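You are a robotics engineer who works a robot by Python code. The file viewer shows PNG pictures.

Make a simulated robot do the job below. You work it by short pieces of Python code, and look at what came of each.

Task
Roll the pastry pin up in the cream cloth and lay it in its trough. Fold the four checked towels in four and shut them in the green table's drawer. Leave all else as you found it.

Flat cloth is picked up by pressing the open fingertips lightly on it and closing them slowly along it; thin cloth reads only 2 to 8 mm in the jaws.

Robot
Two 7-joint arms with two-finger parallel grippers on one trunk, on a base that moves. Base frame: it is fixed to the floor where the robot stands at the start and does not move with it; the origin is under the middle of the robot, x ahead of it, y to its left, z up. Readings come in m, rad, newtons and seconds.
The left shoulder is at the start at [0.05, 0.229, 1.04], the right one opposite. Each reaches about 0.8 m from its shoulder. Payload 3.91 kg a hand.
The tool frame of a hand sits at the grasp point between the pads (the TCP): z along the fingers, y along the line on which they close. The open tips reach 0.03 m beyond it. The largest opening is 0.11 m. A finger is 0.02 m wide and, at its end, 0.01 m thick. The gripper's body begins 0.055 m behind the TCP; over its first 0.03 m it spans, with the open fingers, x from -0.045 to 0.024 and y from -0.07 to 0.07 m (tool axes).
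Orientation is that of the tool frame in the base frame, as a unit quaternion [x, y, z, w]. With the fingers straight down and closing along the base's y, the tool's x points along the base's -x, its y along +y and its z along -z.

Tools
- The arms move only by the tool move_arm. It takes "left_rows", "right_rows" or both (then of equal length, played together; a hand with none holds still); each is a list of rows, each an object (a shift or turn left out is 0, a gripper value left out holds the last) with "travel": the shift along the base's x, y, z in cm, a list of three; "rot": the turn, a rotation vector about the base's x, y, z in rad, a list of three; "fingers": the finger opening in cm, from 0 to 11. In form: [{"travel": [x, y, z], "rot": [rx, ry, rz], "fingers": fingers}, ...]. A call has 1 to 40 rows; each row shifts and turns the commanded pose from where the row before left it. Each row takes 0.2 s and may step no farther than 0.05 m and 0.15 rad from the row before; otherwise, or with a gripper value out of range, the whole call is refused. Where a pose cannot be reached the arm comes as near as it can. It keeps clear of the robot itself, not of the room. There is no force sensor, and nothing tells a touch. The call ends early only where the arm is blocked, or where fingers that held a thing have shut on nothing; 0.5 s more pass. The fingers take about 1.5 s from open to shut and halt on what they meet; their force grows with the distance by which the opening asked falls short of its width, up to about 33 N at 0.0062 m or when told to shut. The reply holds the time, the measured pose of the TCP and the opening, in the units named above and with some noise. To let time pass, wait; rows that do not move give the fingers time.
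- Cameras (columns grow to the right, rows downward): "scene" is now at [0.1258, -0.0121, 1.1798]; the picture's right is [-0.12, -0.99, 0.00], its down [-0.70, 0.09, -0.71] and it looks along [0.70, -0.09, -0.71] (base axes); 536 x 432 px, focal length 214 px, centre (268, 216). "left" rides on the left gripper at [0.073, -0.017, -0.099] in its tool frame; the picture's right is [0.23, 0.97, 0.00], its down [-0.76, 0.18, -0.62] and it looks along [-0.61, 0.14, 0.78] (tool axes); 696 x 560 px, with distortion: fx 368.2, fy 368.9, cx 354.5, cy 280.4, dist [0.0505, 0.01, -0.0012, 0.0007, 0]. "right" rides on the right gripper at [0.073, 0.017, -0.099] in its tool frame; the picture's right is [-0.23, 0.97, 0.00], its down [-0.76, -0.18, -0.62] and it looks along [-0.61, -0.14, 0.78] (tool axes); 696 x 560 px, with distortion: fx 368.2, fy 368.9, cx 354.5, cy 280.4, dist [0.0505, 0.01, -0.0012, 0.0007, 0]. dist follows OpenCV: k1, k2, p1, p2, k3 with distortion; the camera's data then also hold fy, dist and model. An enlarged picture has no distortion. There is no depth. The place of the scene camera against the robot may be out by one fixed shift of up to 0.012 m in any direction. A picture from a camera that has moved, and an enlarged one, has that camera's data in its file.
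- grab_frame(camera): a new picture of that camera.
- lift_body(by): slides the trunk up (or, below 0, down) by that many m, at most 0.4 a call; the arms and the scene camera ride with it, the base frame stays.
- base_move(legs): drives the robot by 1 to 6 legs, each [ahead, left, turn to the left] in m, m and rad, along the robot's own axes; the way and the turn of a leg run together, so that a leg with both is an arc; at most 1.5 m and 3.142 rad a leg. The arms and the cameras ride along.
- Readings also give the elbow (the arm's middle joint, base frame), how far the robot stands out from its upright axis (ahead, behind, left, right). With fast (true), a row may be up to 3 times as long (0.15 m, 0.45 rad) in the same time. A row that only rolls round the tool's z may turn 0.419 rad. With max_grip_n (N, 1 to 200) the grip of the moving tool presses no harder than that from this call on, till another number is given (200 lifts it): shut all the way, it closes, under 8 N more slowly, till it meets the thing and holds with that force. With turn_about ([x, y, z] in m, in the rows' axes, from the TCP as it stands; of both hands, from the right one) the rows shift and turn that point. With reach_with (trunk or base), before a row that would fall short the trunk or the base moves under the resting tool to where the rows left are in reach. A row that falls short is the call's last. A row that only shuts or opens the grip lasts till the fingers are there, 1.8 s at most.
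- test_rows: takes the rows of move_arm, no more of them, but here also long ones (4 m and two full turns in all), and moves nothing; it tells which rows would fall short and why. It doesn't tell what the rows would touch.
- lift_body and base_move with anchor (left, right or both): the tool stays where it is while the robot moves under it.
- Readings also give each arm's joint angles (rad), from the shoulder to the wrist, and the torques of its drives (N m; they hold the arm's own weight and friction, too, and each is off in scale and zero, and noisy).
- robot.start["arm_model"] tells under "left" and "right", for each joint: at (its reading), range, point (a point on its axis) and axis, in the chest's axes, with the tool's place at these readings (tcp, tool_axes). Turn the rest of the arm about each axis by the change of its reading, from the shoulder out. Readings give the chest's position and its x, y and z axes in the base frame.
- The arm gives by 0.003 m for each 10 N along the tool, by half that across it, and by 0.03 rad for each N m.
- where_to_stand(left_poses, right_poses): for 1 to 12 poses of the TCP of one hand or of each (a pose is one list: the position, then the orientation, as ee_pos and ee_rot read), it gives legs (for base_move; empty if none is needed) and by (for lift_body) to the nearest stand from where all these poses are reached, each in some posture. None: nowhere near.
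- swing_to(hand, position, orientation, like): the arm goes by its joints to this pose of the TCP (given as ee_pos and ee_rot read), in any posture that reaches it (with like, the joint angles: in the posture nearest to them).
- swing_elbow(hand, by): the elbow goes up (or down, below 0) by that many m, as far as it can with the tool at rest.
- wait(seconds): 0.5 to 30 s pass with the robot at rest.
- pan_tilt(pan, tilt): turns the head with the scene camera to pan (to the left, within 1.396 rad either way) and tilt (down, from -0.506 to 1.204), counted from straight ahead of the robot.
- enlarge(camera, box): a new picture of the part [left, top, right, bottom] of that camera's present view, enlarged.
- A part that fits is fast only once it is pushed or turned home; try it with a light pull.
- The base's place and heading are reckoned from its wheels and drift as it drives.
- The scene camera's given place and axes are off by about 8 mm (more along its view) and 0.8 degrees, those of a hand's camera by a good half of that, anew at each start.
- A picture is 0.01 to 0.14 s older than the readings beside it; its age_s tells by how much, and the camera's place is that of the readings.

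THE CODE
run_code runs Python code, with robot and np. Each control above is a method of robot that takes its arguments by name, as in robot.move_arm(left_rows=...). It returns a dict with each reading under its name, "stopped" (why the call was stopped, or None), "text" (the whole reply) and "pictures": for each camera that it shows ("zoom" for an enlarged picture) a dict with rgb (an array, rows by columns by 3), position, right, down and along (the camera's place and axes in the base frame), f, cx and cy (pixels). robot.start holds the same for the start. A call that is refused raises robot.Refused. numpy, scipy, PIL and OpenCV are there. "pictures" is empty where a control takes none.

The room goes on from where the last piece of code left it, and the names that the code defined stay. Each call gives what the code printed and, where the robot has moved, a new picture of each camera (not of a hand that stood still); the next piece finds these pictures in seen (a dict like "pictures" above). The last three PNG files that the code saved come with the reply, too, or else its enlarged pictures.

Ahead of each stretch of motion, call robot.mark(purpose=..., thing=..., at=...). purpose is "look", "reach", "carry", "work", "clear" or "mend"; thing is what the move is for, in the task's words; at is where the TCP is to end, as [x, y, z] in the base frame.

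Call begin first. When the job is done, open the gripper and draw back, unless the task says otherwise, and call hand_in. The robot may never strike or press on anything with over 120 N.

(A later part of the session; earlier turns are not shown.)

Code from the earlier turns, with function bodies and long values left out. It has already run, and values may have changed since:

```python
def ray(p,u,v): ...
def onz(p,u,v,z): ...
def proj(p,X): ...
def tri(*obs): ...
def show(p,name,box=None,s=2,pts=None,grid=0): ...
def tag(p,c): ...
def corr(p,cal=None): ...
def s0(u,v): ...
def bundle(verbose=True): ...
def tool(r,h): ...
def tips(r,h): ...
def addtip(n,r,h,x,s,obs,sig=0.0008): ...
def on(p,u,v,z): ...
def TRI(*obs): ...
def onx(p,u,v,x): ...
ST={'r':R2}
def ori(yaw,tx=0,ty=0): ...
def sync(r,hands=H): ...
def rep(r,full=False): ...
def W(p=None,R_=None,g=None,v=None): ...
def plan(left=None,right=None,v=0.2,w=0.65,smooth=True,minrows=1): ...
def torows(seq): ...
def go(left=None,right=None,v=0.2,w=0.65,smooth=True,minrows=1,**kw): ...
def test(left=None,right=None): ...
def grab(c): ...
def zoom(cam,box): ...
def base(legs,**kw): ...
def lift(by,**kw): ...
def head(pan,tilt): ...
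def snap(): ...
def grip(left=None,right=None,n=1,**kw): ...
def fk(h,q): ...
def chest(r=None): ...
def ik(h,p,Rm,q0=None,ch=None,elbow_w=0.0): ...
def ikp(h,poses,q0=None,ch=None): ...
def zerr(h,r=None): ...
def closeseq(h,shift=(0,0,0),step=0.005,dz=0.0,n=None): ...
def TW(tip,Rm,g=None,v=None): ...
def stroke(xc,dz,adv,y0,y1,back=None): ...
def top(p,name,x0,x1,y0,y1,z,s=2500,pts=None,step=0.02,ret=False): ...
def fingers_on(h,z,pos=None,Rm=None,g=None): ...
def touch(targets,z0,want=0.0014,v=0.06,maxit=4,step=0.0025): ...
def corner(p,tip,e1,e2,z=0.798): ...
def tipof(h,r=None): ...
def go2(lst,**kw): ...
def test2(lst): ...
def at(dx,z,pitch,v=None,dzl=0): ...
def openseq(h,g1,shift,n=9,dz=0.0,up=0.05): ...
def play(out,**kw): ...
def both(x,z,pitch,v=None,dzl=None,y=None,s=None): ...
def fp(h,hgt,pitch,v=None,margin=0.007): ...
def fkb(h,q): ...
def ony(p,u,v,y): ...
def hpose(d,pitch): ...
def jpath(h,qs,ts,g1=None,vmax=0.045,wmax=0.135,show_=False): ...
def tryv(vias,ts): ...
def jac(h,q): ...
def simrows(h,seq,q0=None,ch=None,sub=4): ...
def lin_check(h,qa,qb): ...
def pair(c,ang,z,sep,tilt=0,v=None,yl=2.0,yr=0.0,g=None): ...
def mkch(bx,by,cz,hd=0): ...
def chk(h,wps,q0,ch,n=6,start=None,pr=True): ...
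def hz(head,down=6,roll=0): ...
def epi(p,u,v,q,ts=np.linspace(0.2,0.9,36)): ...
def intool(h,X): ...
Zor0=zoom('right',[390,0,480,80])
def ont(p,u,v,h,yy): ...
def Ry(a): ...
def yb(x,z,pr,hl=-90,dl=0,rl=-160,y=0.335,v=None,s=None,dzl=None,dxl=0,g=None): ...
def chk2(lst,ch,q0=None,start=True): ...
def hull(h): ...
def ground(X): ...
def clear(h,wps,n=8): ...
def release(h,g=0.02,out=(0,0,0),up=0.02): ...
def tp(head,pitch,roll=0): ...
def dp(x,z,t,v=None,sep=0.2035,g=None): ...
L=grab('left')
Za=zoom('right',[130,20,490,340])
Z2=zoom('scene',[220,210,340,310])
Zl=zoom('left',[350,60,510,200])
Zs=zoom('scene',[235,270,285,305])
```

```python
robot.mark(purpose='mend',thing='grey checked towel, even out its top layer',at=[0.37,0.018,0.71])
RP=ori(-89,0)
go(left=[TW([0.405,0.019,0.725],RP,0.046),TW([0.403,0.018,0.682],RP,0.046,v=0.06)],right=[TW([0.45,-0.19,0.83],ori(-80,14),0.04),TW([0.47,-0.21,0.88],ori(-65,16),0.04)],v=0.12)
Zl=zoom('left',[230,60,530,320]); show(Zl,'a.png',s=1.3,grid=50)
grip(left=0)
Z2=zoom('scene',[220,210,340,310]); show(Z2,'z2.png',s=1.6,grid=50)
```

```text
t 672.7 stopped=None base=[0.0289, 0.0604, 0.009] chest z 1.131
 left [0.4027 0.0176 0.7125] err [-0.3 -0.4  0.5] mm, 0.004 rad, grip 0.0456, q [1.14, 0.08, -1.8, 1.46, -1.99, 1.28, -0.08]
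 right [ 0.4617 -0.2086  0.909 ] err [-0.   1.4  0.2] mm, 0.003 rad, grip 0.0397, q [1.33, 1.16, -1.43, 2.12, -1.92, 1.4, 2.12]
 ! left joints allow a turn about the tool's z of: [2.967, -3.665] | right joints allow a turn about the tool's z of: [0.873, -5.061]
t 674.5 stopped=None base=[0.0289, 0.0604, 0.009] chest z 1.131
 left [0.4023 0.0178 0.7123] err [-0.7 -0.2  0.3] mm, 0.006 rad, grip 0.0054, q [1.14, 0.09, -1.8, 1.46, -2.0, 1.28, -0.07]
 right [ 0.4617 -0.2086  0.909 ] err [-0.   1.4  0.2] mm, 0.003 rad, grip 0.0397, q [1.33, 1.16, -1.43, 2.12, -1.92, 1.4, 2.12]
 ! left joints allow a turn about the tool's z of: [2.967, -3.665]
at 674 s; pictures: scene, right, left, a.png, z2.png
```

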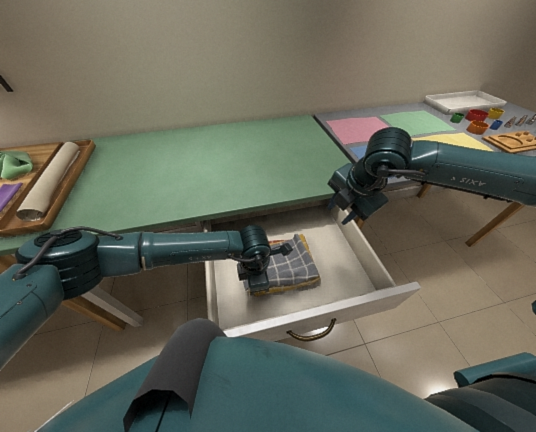

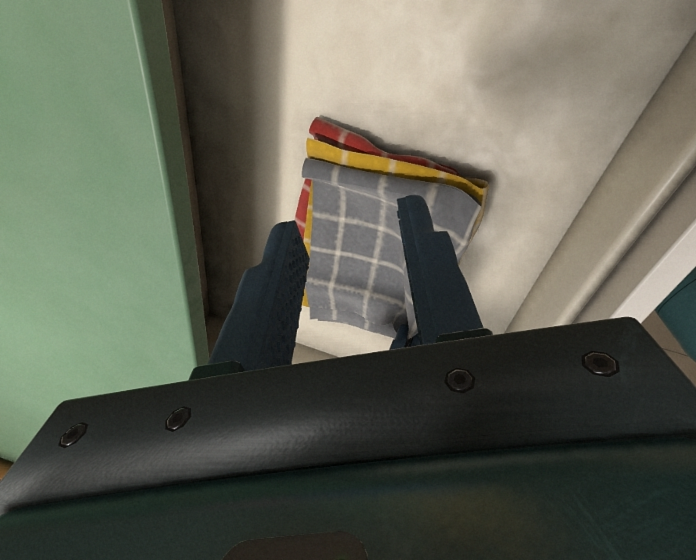

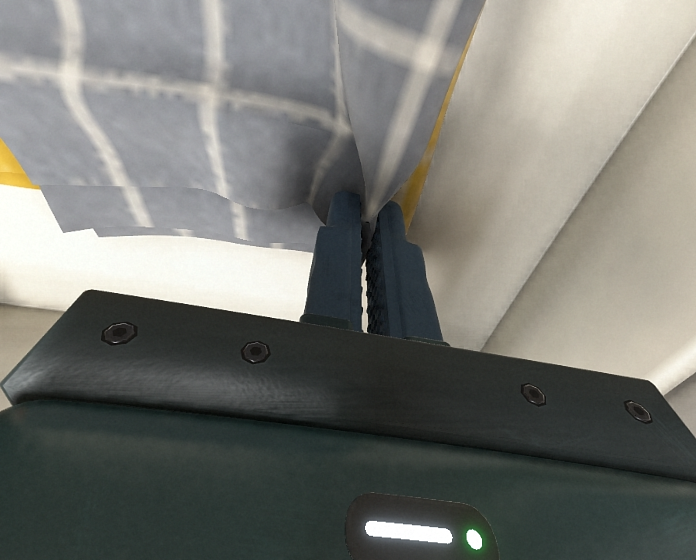

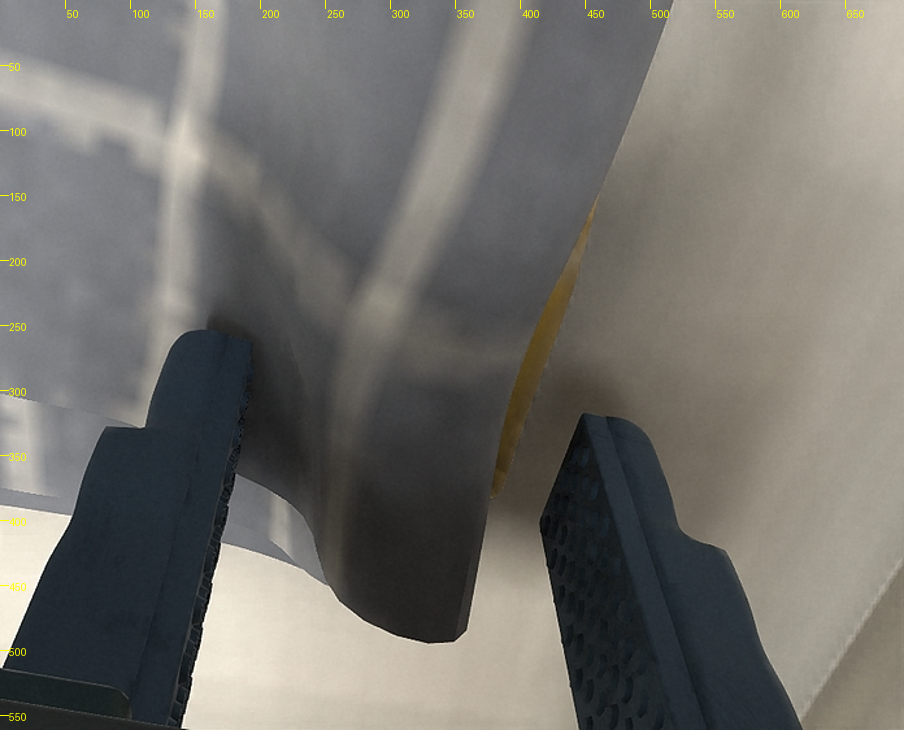

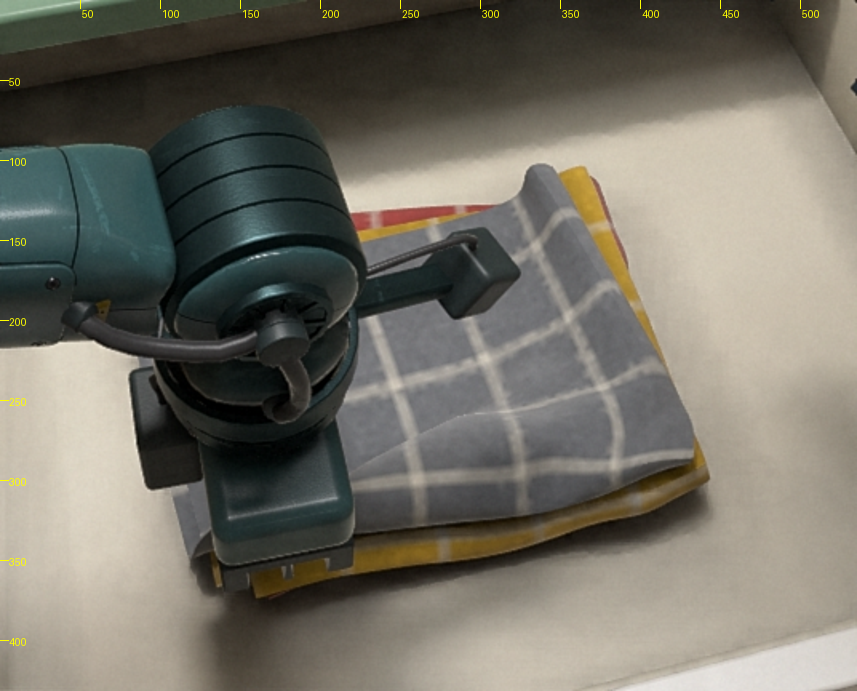

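```python
from PIL import Image
pl=grab('left'); pr_=grab('right'); ps=grab('scene')
Image.fromarray(pl['rgb']).save('a_left.png'); Image.fromarray(pr_['rgb']).save('a_right.png'); Image.fromarray(ps['rgb']).resize((1072,864)).save('a_scene.png')
```

```text
at 674 s; pictures: a_left.png, a_right.png, a_scene.png
```

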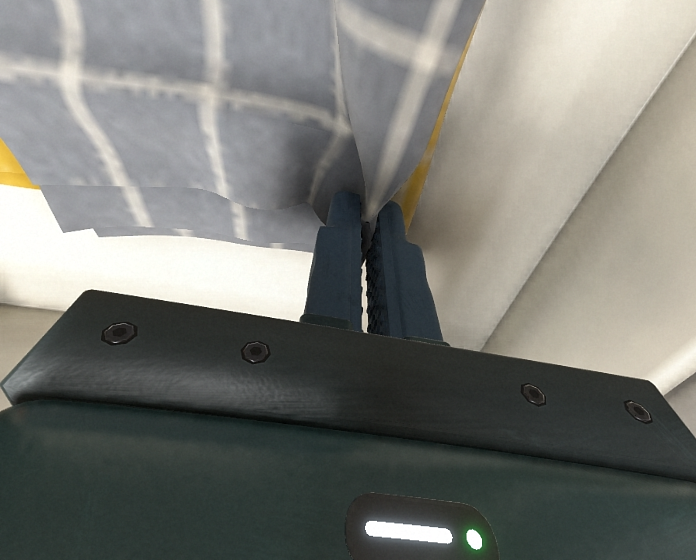

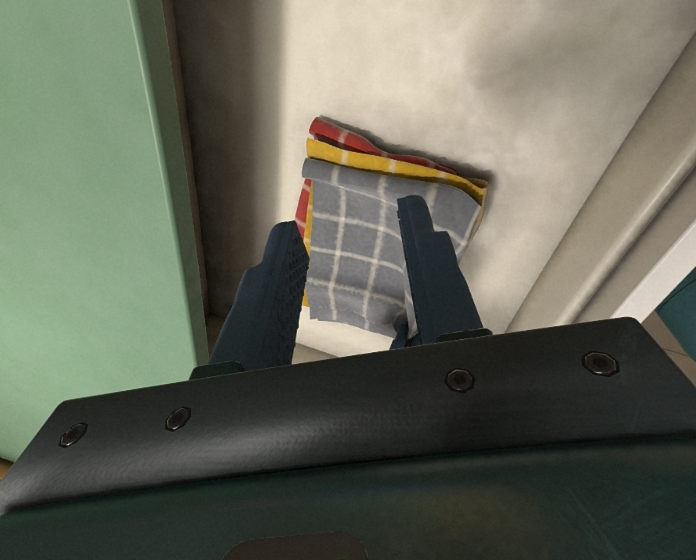

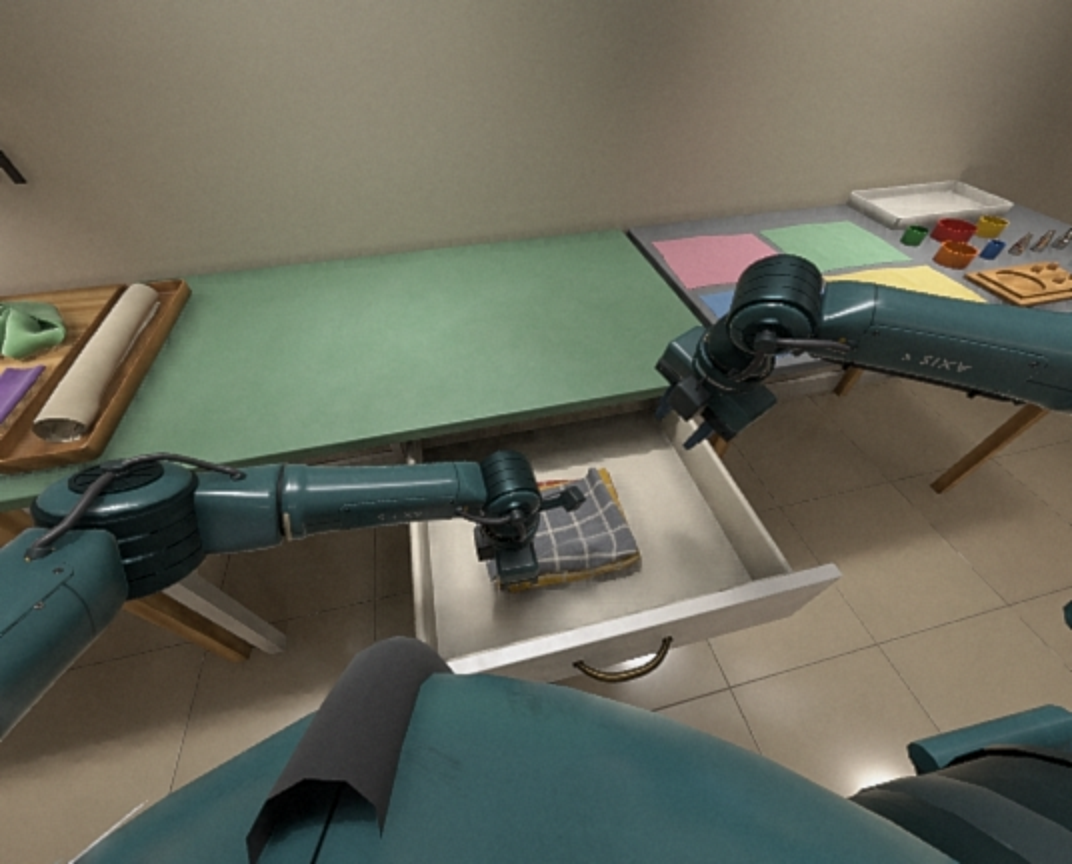

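```python
robot.mark(purpose="mend", thing="grey checked towel", at=[0.383,0.018,0.710])
r=go(left=[TW([0.383,0.018,0.680],RP)],v=0.05)
print(ST['r']['left_ee_pos'],ST['r']['left_grip_width'],ST['r']['stopped'])
pl=grab('left')
top(pl,'a_top.png',0.33,0.62,-0.10,0.12,0.675)
```

```text
t 675.8 stopped=None base=[0.0289, 0.0604, 0.009] chest z 1.131
 left [0.3822 0.0189 0.7102] err [-0.8  0.9  0.2] mm, 0.005 rad, grip 0.0054, q [1.12, 0.1, -1.82, 1.52, -2.03, 1.29, -0.01]
 right [ 0.4617 -0.2086  0.909 ] err [-0.   1.4  0.2] mm, 0.003 rad, grip 0.0397, q [1.33, 1.16, -1.43, 2.12, -1.92, 1.4, 2.12]
 ! left joints allow a turn about the tool's z of: [2.967, -3.491]
[0.3822, 0.0189, 0.7102] 0.0054 None
at 676 s; pictures: scene, left, a_top.png
```

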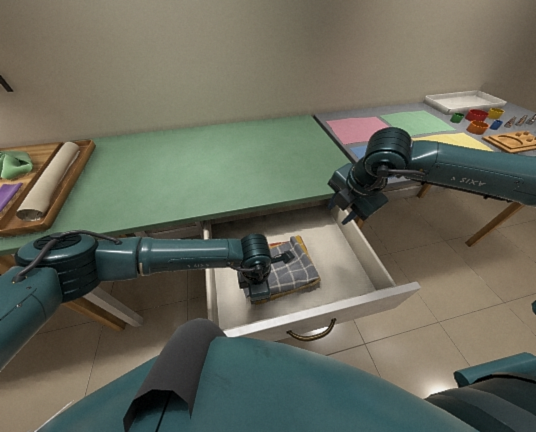

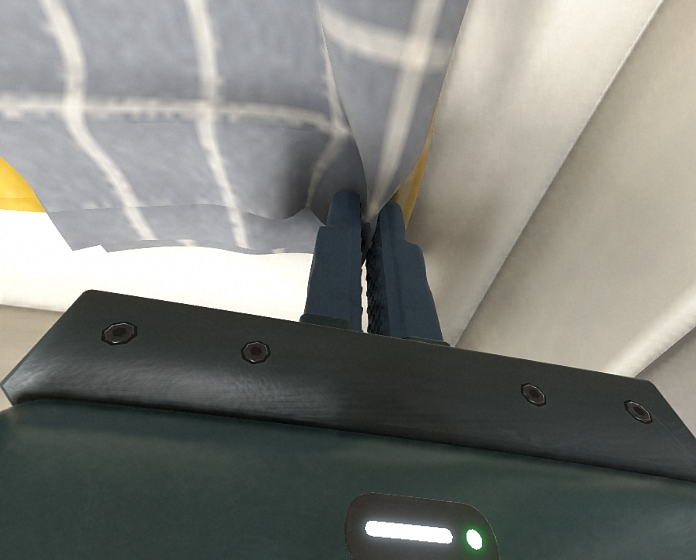

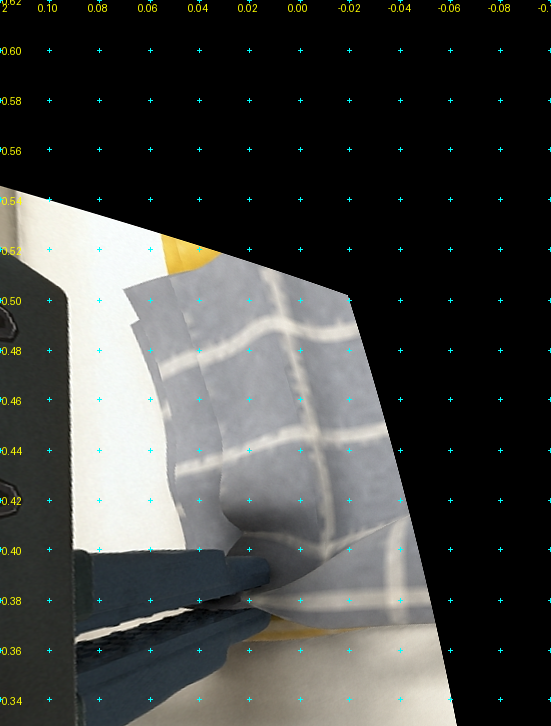

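```python
robot.mark(purpose="clear", thing="grey checked towel", at=[0.42,0.08,0.90])
grip(left=0.028)
r=go(left=[TW([0.385,0.022,0.705],RP,g=0.03),TW([0.40,0.04,0.78],ori(-85,0)),TW([0.42,0.09,0.87],ori(-75,0))],v=0.15)
pl=grab('left')
top(pl,'a_top.png',0.30,0.64,-0.24,0.12,0.675,s=2000)
```

```text
t 676.7 stopped=None base=[0.0288, 0.0604, 0.009] chest z 1.131
 left [0.3824 0.0188 0.7092] err [-0.6  0.8 -0.8] mm, 0.004 rad, grip 0.0286, q [1.12, 0.09, -1.82, 1.52, -2.02, 1.29, -0.02]
 right [ 0.4617 -0.2086  0.909 ] err [-0.   1.4  0.2] mm, 0.003 rad, grip 0.0397, q [1.33, 1.16, -1.43, 2.12, -1.92, 1.4, 2.12]
 ! left joints allow a turn about the tool's z of: [2.967, -3.491]
t 679.1 stopped=None base=[0.0289, 0.0604, 0.009] chest z 1.131
 left [0.419  0.0905 0.8998] err [-1.   0.5 -0.2] mm, 0.004 rad, grip 0.0286, q [1.42, 0.37, -1.54, 1.86, -1.71, 1.58, 0.16]
 right [ 0.4617 -0.2087  0.909 ] err [-0.   1.3  0.2] mm, 0.003 rad, grip 0.0397, q [1.33, 1.16, -1.43, 2.12, -1.92, 1.4, 2.12]
 ! left joints allow a turn about the tool's z of: [3.142, -2.967]
at 679 s; pictures: scene, left, a_top.png
```

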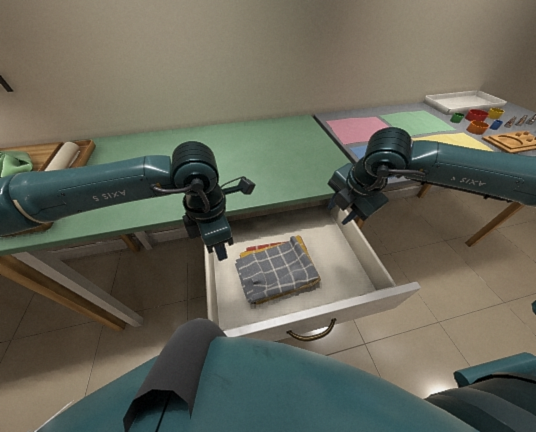

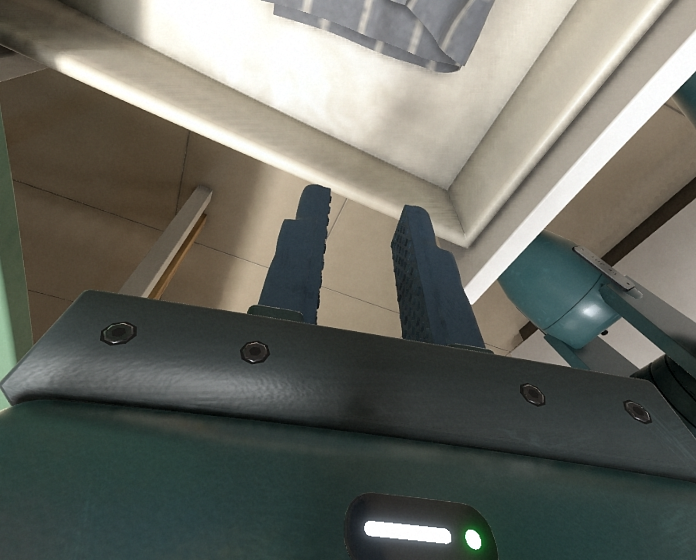

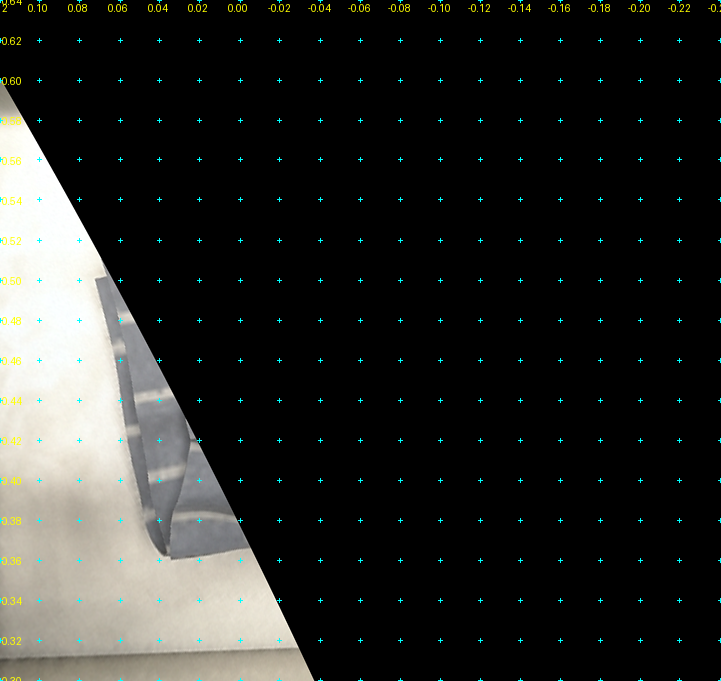

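```python
Z=zoom('scene',[220,215,340,315])
Image.fromarray(Z['rgb']).save('a_z.png')
pr_=grab('right')
top(pr_,'a_top.png',0.30,0.64,-0.24,0.12,0.675,s=2000)
Image.fromarray(Zor0['rgb']).save('a_or.png')
print({k:v for k,v in Zor0.items() if k!='rgb'})
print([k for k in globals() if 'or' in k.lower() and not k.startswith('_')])
```

```text
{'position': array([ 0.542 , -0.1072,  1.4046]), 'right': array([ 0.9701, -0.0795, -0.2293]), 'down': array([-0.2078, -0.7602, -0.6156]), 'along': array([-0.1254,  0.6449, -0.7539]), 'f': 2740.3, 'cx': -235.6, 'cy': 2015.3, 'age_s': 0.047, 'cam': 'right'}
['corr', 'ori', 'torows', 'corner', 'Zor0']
at 679 s; pictures: a_z.png, a_top.png, a_or.png
```

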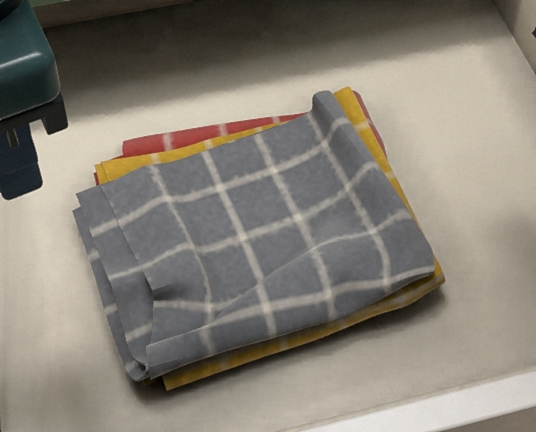

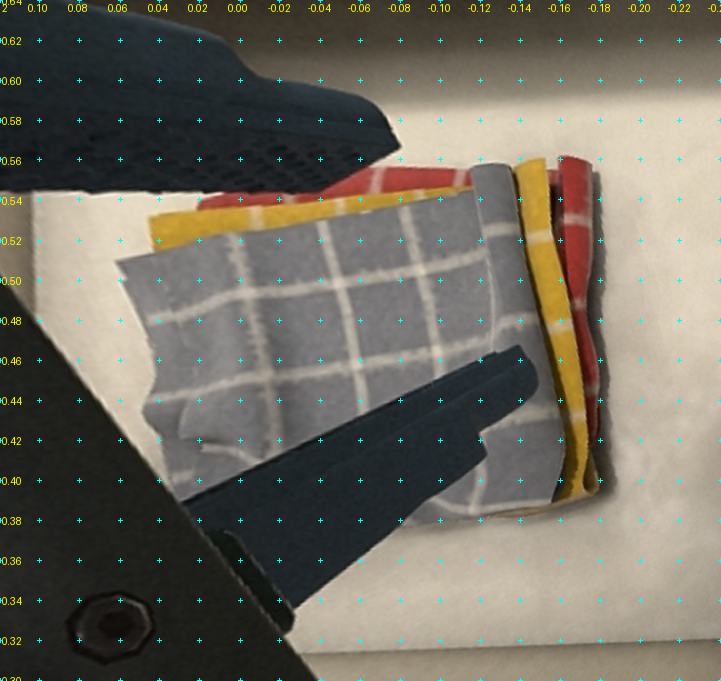

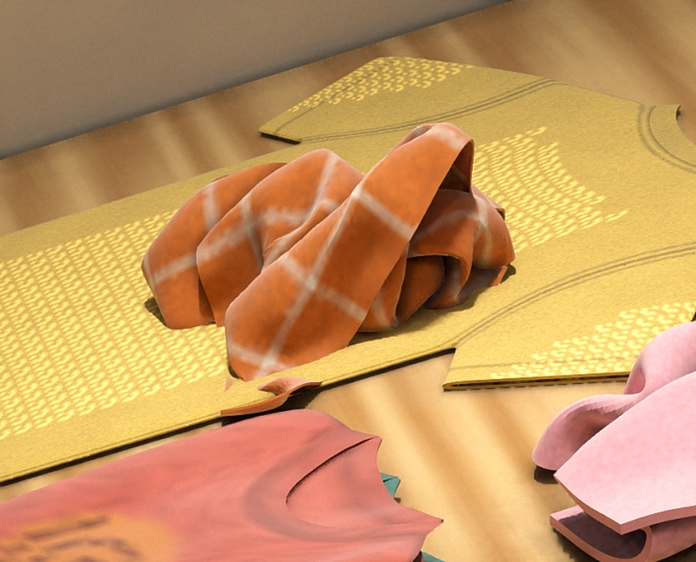

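```python
for nm,(u,v) in dict(near=(240,380),poke=(270,400),left=(165,328),right=(505,280),shirtcorner=(447,385),sleeve=(262,133),top=(445,125)).items():
    print(nm,np.round(on(Zor0,u,v,0.80),3))
robot.mark(purpose="look", thing="orange checked towel", at=list(ST['r']['left_ee_pos']))
head(1.05,0.45)
ps=grab('scene')
Image.fromarray(ps['rgb']).resize((1072,864)).save('a_scene.png')
```

```text
near [0.786 1.455 0.8  ]
poke [0.795 1.42  0.8  ]
left [0.763 1.549 0.8  ]
right [0.933 1.486 0.8  ]
shirtcorner [0.877 1.38  0.8  ]
sleeve [0.865 1.796 0.8  ]
top [0.958 1.725 0.8  ]
at 681 s; pictures: scene, a_scene.png
```

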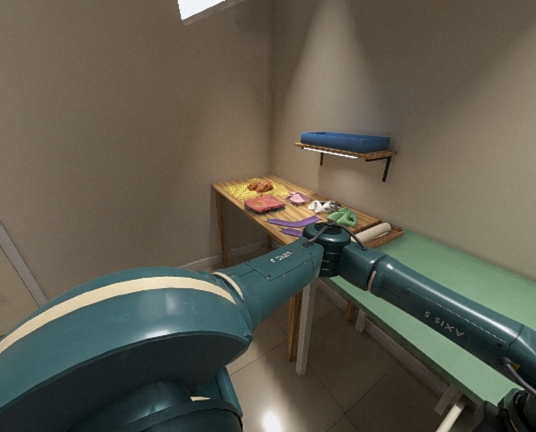

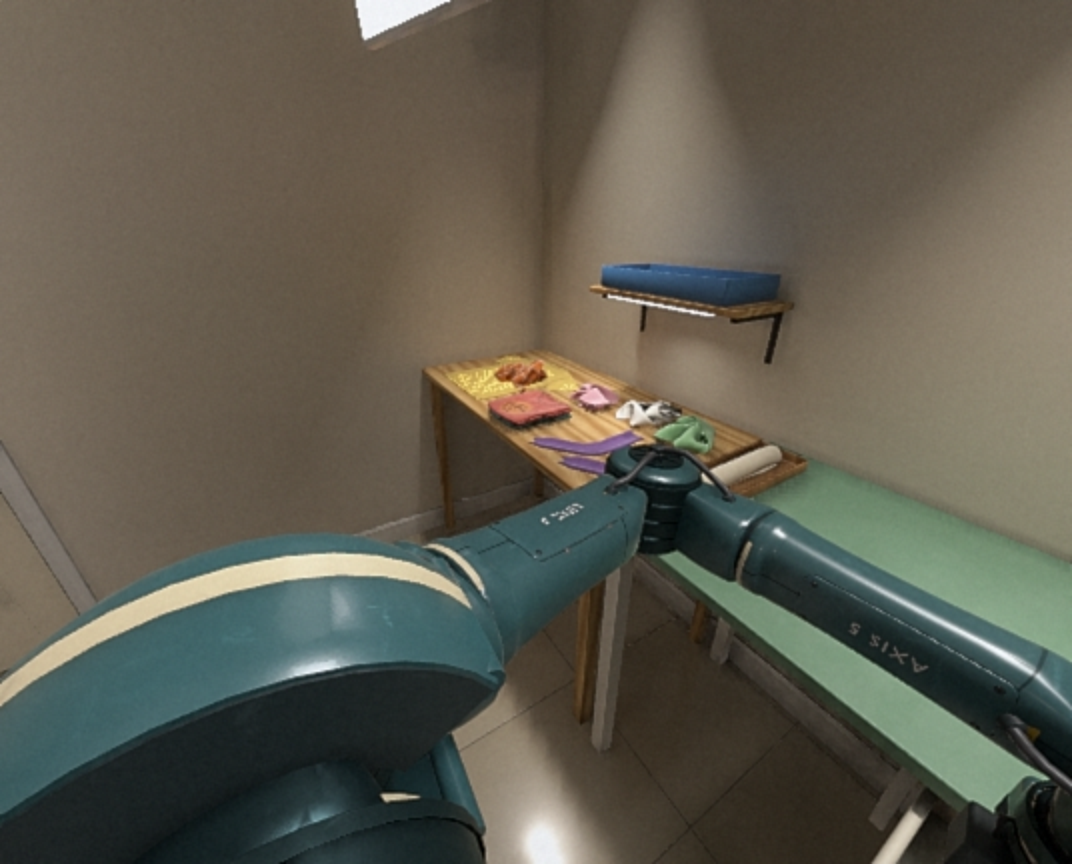

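```python
Zor1=zoom('scene',[205,160,325,250])
Image.fromarray(Zor1['rgb']).resize((1072,int(Zor1['rgb'].shape[0]*1072/Zor1['rgb'].shape[1]))).save('a_z.png')
Zor2=zoom('scene',[235,170,290,210])
Image.fromarray(Zor2['rgb']).resize((1072,int(Zor2['rgb'].shape[0]*1072/Zor2['rgb'].shape[1]))).save('a_z2.png')
print(Zor1['rgb'].shape,Zor2['rgb'].shape)
# wall/floor line
for (u,v) in [(360,540),(440,522),(530,490)]:
    print(np.round(on(corr(ps),u/2,v/2,0.0),3))
for (u,v) in [(423,369),(542,350),(572,490),(760,440)]:
    print(np.round(on(corr(ps),u/2,v/2,0.797),3))
print('legs',np.round(on(corr(ps),448/2,530/2,0.0),3),np.round(on(corr(ps),584/2,720/2,0.0),3),np.round(on(corr(ps),602/2,748/2,0.0),3))
```

```text
(432, 536, 3) (432, 536, 3)
[0.175 1.934 0.   ]
[0.547 1.886 0.   ]
[1.078 1.925 0.   ]
[0.545 1.864 0.797]
[1.133 1.898 0.797]
[0.586 0.802 0.797]
[1.18  0.762 0.797]
legs [0.562 1.806 0.   ] [0.631 0.751 0.   ] [0.632 0.664 0.   ]
at 681 s; pictures: a_z.png, a_z2.png
```

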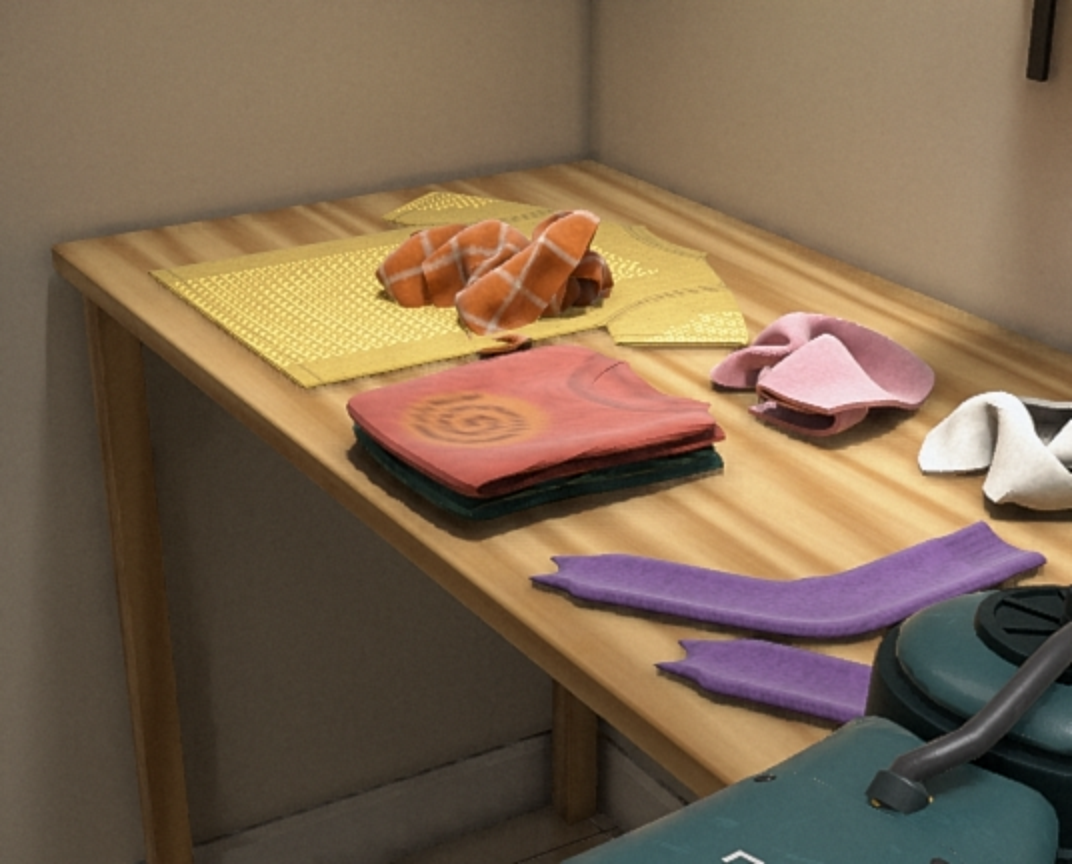

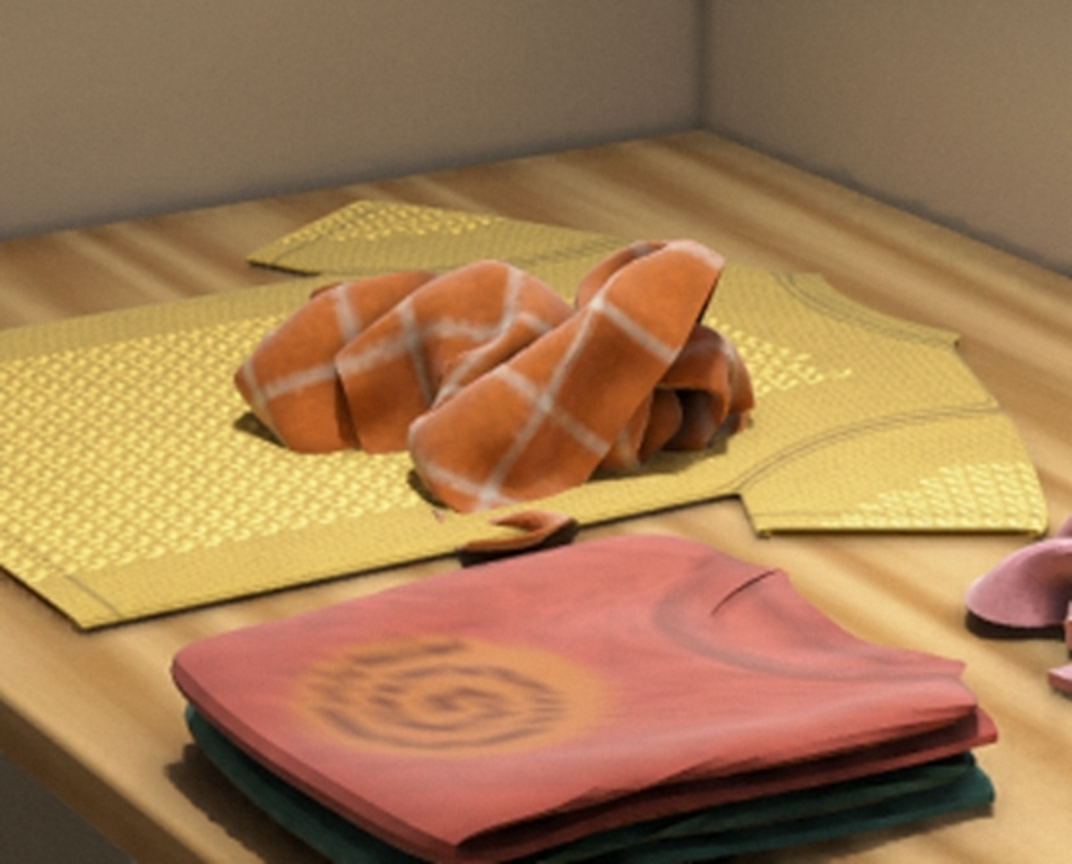

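```python
pairs=dict(arch_edge=((472,140),(724,258)),cross1=((357,192),(597,303)),edge1=((408,238),(673,360)),cross2=((313,284),(545,400)),edge2=((360,316),(606,450)),near=((268,370),(488,500)),top2=((330,155),(510,268)),lefttip=((143,265),(237,378)),shirt=((447,385),(757,533)),sleeve=((262,133),(248,262)))
for k,(a,b) in pairs.items():
    print(k, TRI((Zor0,*a),(Zor2,b[0]/2,b[1]/2)))
print(robot.start['arm_model']['right']['joints'][0] if 'joints' in robot.start['arm_model']['right'] else robot.start['arm_model']['right'].keys())
print(chest())
```

```text
arch_edge (array([0.9301, 1.5397, 0.8475]), [0.0031, 0.0031])
cross1 (array([0.8671, 1.5297, 0.8416]), [0.0037, 0.0037])
edge1 (array([0.8873, 1.505 , 0.8221]), [0.0036, 0.0036])
cross2 (array([0.8393, 1.5209, 0.8081]), [0.0029, 0.0029])
edge2 (array([0.8616, 1.5127, 0.7879]), [0.0042, 0.0042])
near (array([0.811 , 1.5154, 0.7741]), [0.0032, 0.0032])
top2 (array([0.869 , 1.6072, 0.8359]), [0.0043, 0.0043])
lefttip (array([0.7685, 1.6569, 0.7914]), [0.0045, 0.0045])
shirt (array([0.8917, 1.4469, 0.7687]), [0.0038, 0.0038])
sleeve (array([0.8836, 1.9053, 0.7603]), [0.0046, 0.0046])
dict_keys(['at', 'range', 'point', 'axis', 'slides', 'tcp', 'tool_axes'])
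(array([0.0295, 0.0613, 1.1306]), Rotation.from_matrix(array([[ 0.9999586 , -0.00909962,  0.        ],
                            [ 0.00909962,  0.9999586 ,  0.        ],
                            [ 0.        ,  0.        ,  1.        ]])))
at 681 s; pictures: none, as the robot has not moved
```

```python
b=np.array(ST['r']['robot x, y, heading'])
print(tp(20,30).as_matrix().round(2))
LW=[TW([b[0]+0.40,b[1]+0.17,0.99],tp(-20,30),g=0.04)]
RW=[TW([b[0]+0.50,b[1]-0.02,0.99],tp(25,30),g=0.06)]
print(chk('left',LW,ST['r']['left_joint angles'],chest()))
print(chk('right',RW,ST['r']['right_joint angles'],chest()))
test(left=LW,right=RW)
```

```text
[[ 0.81  0.34  0.47]
 [ 0.3  -0.94  0.17]
 [ 0.5   0.   -0.87]]
  left [0.415 0.236 1.016] [ 1.47  1.05 -1.25  2.42 -1.87  1.48  0.99] [np.float64(0.0), np.float64(0.0), array([0.246, 0.552, 1.12 ])]
[ 1.4732778   1.0489578  -1.24987711  2.41598125 -1.86562984  1.47758403
  0.99261411]
  right [0.515 0.034 1.016] [ 1.66  0.51 -1.51  1.9  -1.9   1.35  1.01] [np.float64(0.0), np.float64(0.0), array([ 0.362, -0.298,  1.156])]
[ 1.65862333  0.50816903 -1.50922283  1.90434316 -1.90160596  1.35266028
  1.00765839]
every row is in reach
at 681 s; pictures: scene
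```

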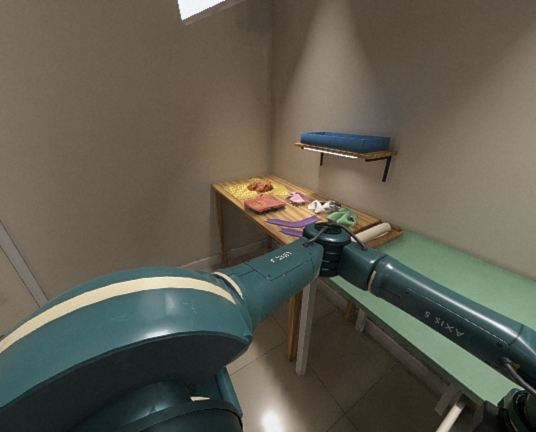

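```python
print(ST['r']['left_elbow'],ST['r']['stands out'])
for rel,R_ in [((0.42,0.10,0.99),tp(-40,20)),((0.48,0.15,1.0),tp(-30,25)),((0.52,0.20,1.05),tp(-20,30)),((0.52,0.22,1.15),tp(-20,35)),((0.55,0.25,1.2),tp(-10,35)),((0.45,0.2,1.0),ori(-60,0)),((0.45,0.2,1.1),ori(-60,0)),((0.5,0.25,1.1),ori(-60,0,10)),((0.35,0.25,0.9),ori(-60,0)),((0.40,0.2,0.9),ori(-75,0))]:
    LW=[TW([b[0]+rel[0],b[1]+rel[1],rel[2]],R_,g=0.04)]
    print(rel,end=' ')
    chk('left',LW,ST['r']['left_joint angles'],chest())
```

```text
[0.3689, 0.3871, 1.0879] [0.47, 0.3, 0.38, 0.57]
(0.42, 0.1, 0.99)   left [0.441 0.167 1.018] [ 1.53  0.75 -1.29  2.13 -1.68  1.52  0.66] [np.float64(0.0), np.float64(0.0), array([0.315, 0.491, 1.126])]
(0.48, 0.15, 1.0)   left [0.498 0.217 1.027] [ 1.52  0.86 -1.28  2.02 -1.74  1.46  0.61] [np.float64(0.0), np.float64(0.0), array([0.293, 0.515, 1.126])]
(0.52, 0.2, 1.05)   left [0.535 0.266 1.076] [ 1.59  0.92 -1.24  1.91 -1.75  1.48  0.62] [np.float64(0.0), np.float64(0.0), array([0.278, 0.528, 1.142])]
(0.52, 0.22, 1.15)   left [0.533 0.286 1.175] [ 1.75  0.92 -1.14  1.82 -1.64  1.58  0.54] [np.float64(0.0), np.float64(0.0), array([0.273, 0.528, 1.176])]
(0.55, 0.25, 1.2)   left [0.562 0.313 1.225] [ 1.87  0.83 -1.17  1.6  -1.69  1.68  0.57] [np.float64(0.0), np.float64(0.0), array([0.286, 0.509, 1.204])]
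(0.45, 0.2, 1.0)   left [0.479 0.26  1.03 ] [ 1.63  0.78 -1.36  1.79 -1.47  1.81 -0.03] [np.float64(0.0), np.float64(0.0), array([0.309, 0.498, 1.148])]
(0.45, 0.2, 1.1)   left [0.479 0.26  1.13 ] [ 1.85  0.71 -1.34  1.64 -1.32  1.96 -0.05] [np.float64(0.0), np.float64(0.0), array([0.312, 0.481, 1.202])]
(0.5, 0.25, 1.1)   left [0.529 0.305 1.13 ] [ 1.98  0.65 -1.6   1.42 -1.41  1.96 -0.29] [np.float64(0.0), np.float64(0.0), array([0.314, 0.465, 1.233])]
(0.35, 0.25, 0.9)   left [0.379 0.31  0.93 ] [ 1.46  1.14 -1.48  2.24 -1.62  1.59  0.04] [np.float64(0.0), np.float64(0.0), array([0.221, 0.566, 1.115])]
(0.4, 0.2, 0.9)   left [0.429 0.26  0.93 ] [ 1.47  0.9  -1.48  2.04 -1.63  1.61 -0.18] [np.float64(0.0), np.float64(0.0), array([0.283, 0.523, 1.11 ])]
at 681 s; pictures: none, as the robot has not moved
```

```python
def arcleg(b0,b1):
    th=b1[2]-b0[2]; c,s=np.cos(b0[2]),np.sin(b0[2])
    d=np.array([[c,s],[-s,c]])@(np.array(b1[:2])-np.array(b0[:2]))
    if abs(th)<1e-4: return [float(d[0]),float(d[1]),0.0]
    V=np.array([[np.sin(th)/th,-(1-np.cos(th))/th],[(1-np.cos(th))/th,np.sin(th)/th]])
    a=np.linalg.solve(V,d); return [float(a[0]),float(a[1]),float(th)]
LW=[TW([b[0]+0.42,b[1]+0.17,1.0],tp(-25,30),g=0.04)]
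RW=[TW([b[0]+0.56,b[1]-0.16,1.0],tp(5,30),g=0.05)]
robot.mark(purpose="reach", thing="orange checked towel", at=[0.80,1.36,1.02])
go(left=LW,right=RW,v=0.2)
b1=[0.028,0.43,0.009]; b2=[0.25,1.17,0.6]
legs=[arcleg(b,b1),arcleg(b1,b2)]
print(legs)
base(legs)
head(-0.15,0.65)
print(ST['r']['stands out'])
```

```text
t 683.8 stopped=None base=[0.0289, 0.0604, 0.009] chest z 1.127
 left [0.4344 0.2378 1.0252] err [-0.9  1.1 -0.8] mm, 0.004 rad, grip 0.0405, q [1.51, 1.06, -1.25, 2.33, -1.79, 1.42, 0.83]
 right [ 0.5733 -0.1002  1.0257] err [-0.7  0.7 -0.3] mm, 0.003 rad, grip 0.0497, q [1.65, 0.75, -1.47, 1.82, -1.91, 1.42, 1.0]
 ! left joints allow a turn about the tool's z of: [3.84, -2.094] | right joints allow a turn about the tool's z of: [2.094, -4.014]
[[0.0024263915435358357, 0.3695931311916895, 0.0], [0.4400273091297701, 0.6487996509375739, 0.591]]
t 693.3 stopped=None base=[0.2543, 1.1619, 0.622] chest z 1.127
 left [0.4858 1.5415 1.0248] err [0. 0. 0.] mm, 0.000 rad, grip 0.0405, q [1.51, 1.06, -1.25, 2.33, -1.79, 1.42, 0.83]
 right [0.7938 1.3458 1.0256] err [0. 0. 0.] mm, 0.000 rad, grip 0.0497, q [1.65, 0.75, -1.47, 1.82, -1.92, 1.42, 1.01]
[0.57, 0.3, 0.55, 0.49]
at 695 s; pictures: scene, right, left
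```

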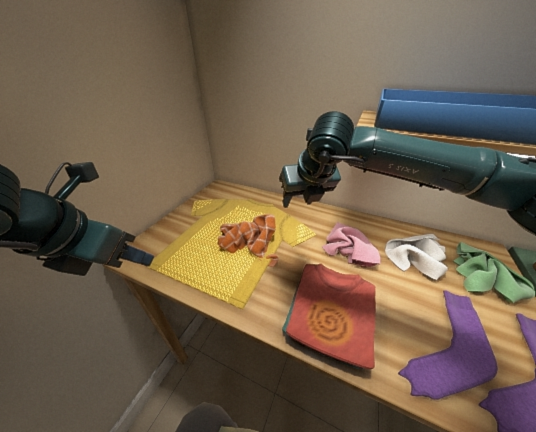

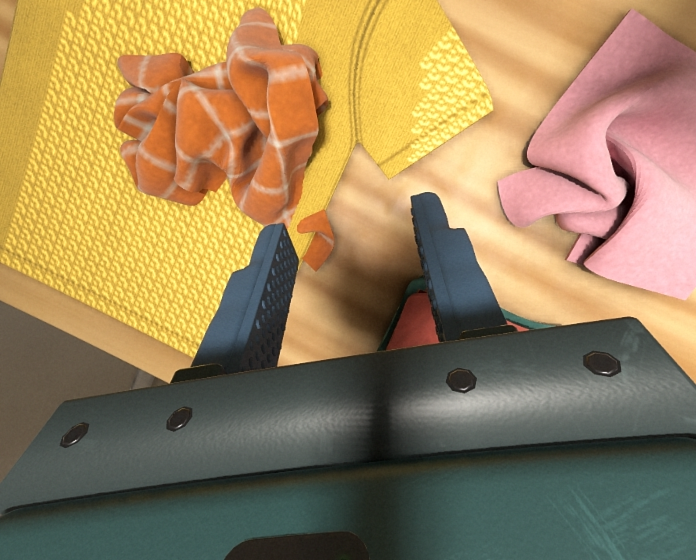

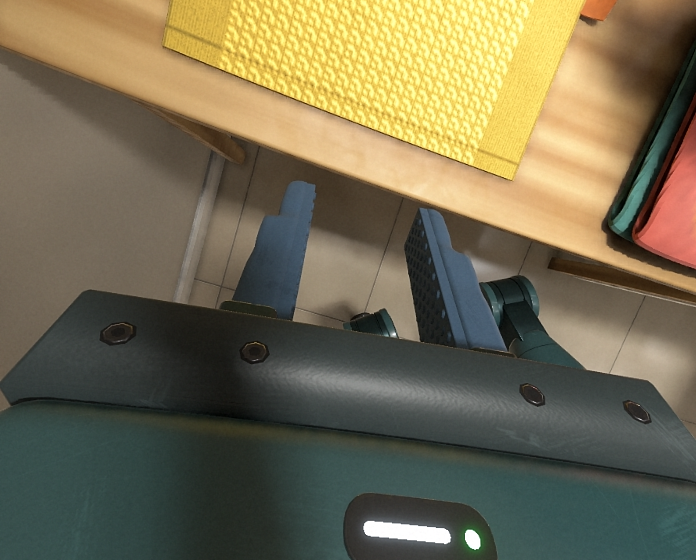

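```python
Zr=zoom('right',[90,0,400,290]); Zs=zoom('scene',[205,200,295,275])
show(Zr,'a_r.png',s=1.6); show(Zs,'a_s.png',s=2)
Zp=zoom('right',[260,180,370,280]); show(Zp,'a_p.png',s=1.3)
```

```text
at 695 s; pictures: a_r.png, a_s.png, a_p.png
```

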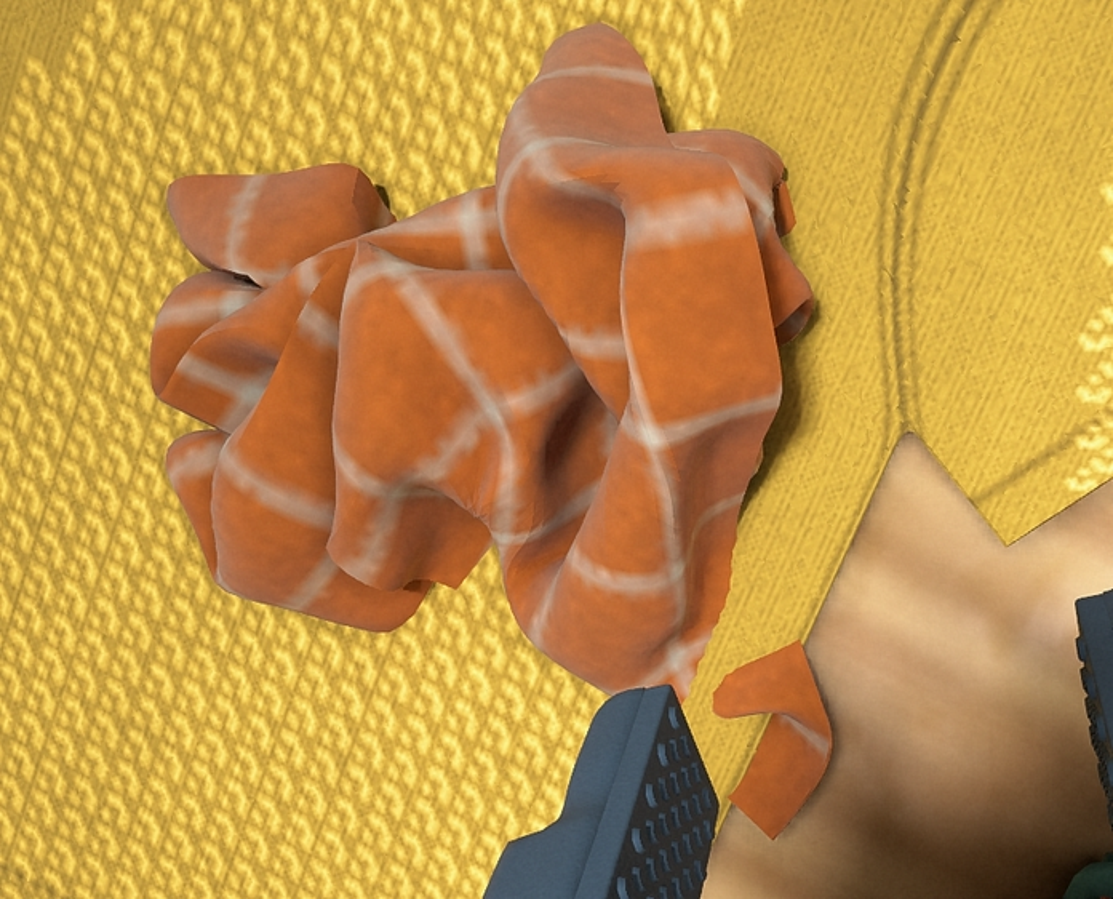

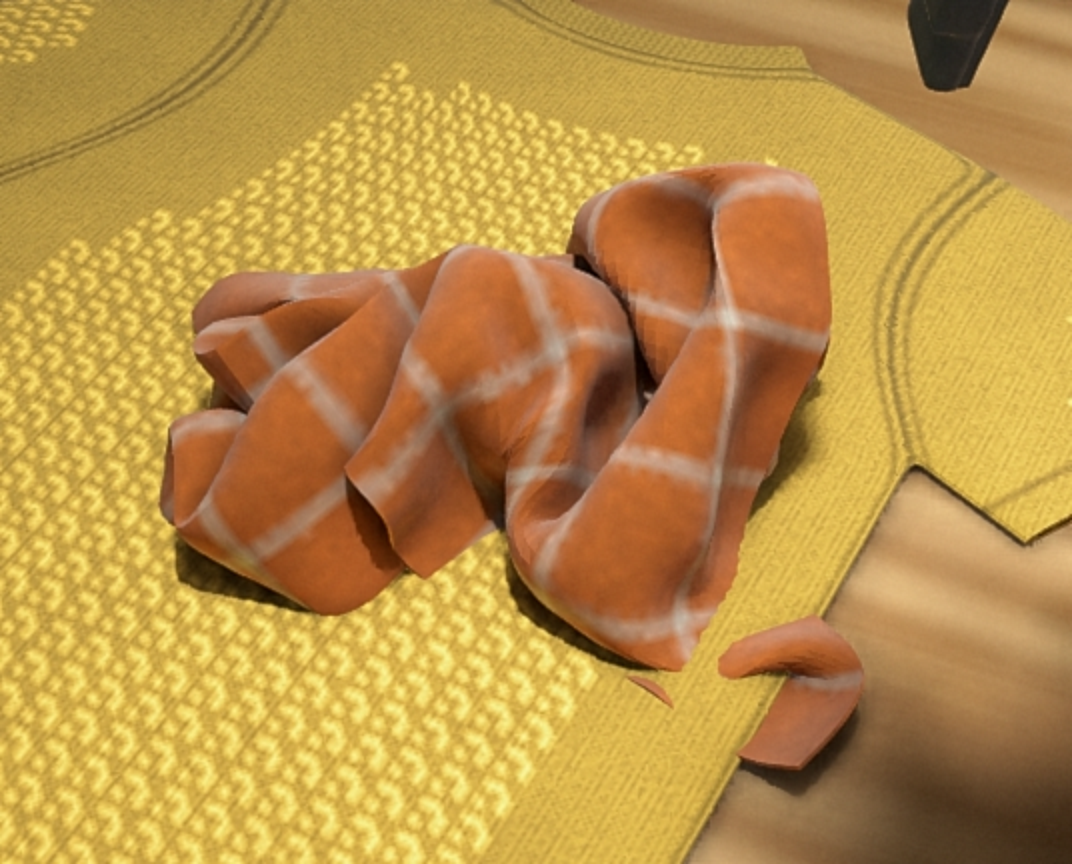

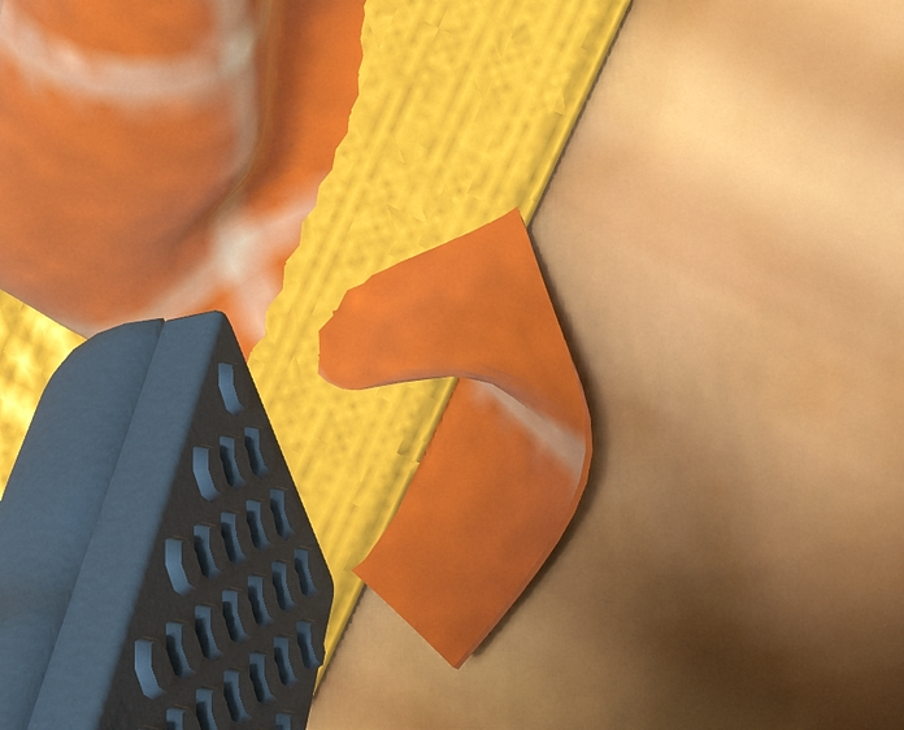

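```python
prs=dict(edge_top=((745,205),(815,190)),left_top=((628,230),(718,205)),cross=((650,437),(725,318)),edge_st=((780,400),(828,345)),far=((530,150),(597,205)),cross2=((677,580),(718,468)),mid=((500,410),(558,350)),midtop=((365,255),(470,250)),corner=((458,588),(427,577)),poke=((775,838),(802,769)),shirt1=((1008,545),(1027,543)),armpit=((908,432),(915,465)))
PO={}
for k,(a,c) in prs.items():
    X,e=TRI((Zr,a[0]/1.6,a[1]/1.6),(Zs,c[0]/2,c[1]/2)); PO[k]=X
    print(k,X,e)
# record of shirt corners for later check
PSH=grab('scene'); PSHR=grab('right'); PSHL=grab('left')
```

```text
edge_top [0.8791 1.4526 0.865 ] [0.0019, 0.0019]
left_top [0.8625 1.4755 0.8629] [0.0016, 0.0016]
cross [0.8237 1.4521 0.8589] [0.0023, 0.0023]
edge_st [0.848  1.433  0.8388] [0.0017, 0.0017]
far [0.8714 1.5196 0.8397] [0.0034, 0.0034]
cross2 [0.7949 1.4388 0.8334] [0.0026, 0.0026]
mid [0.8115 1.4988 0.8381] [0.002, 0.002]
midtop [0.8291 1.54   0.8473] [0.0003, 0.0003]
corner [0.7569 1.5108 0.7927] [0.0019, 0.0019]
poke [0.7392 1.3865 0.8007] [0.0019, 0.0019]
shirt1 [0.8477 1.3685 0.7913] [0.0025, 0.0025]
armpit [0.862  1.4097 0.7911] [0.0023, 0.0023]
at 695 s; pictures: none, as the robot has not moved
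```

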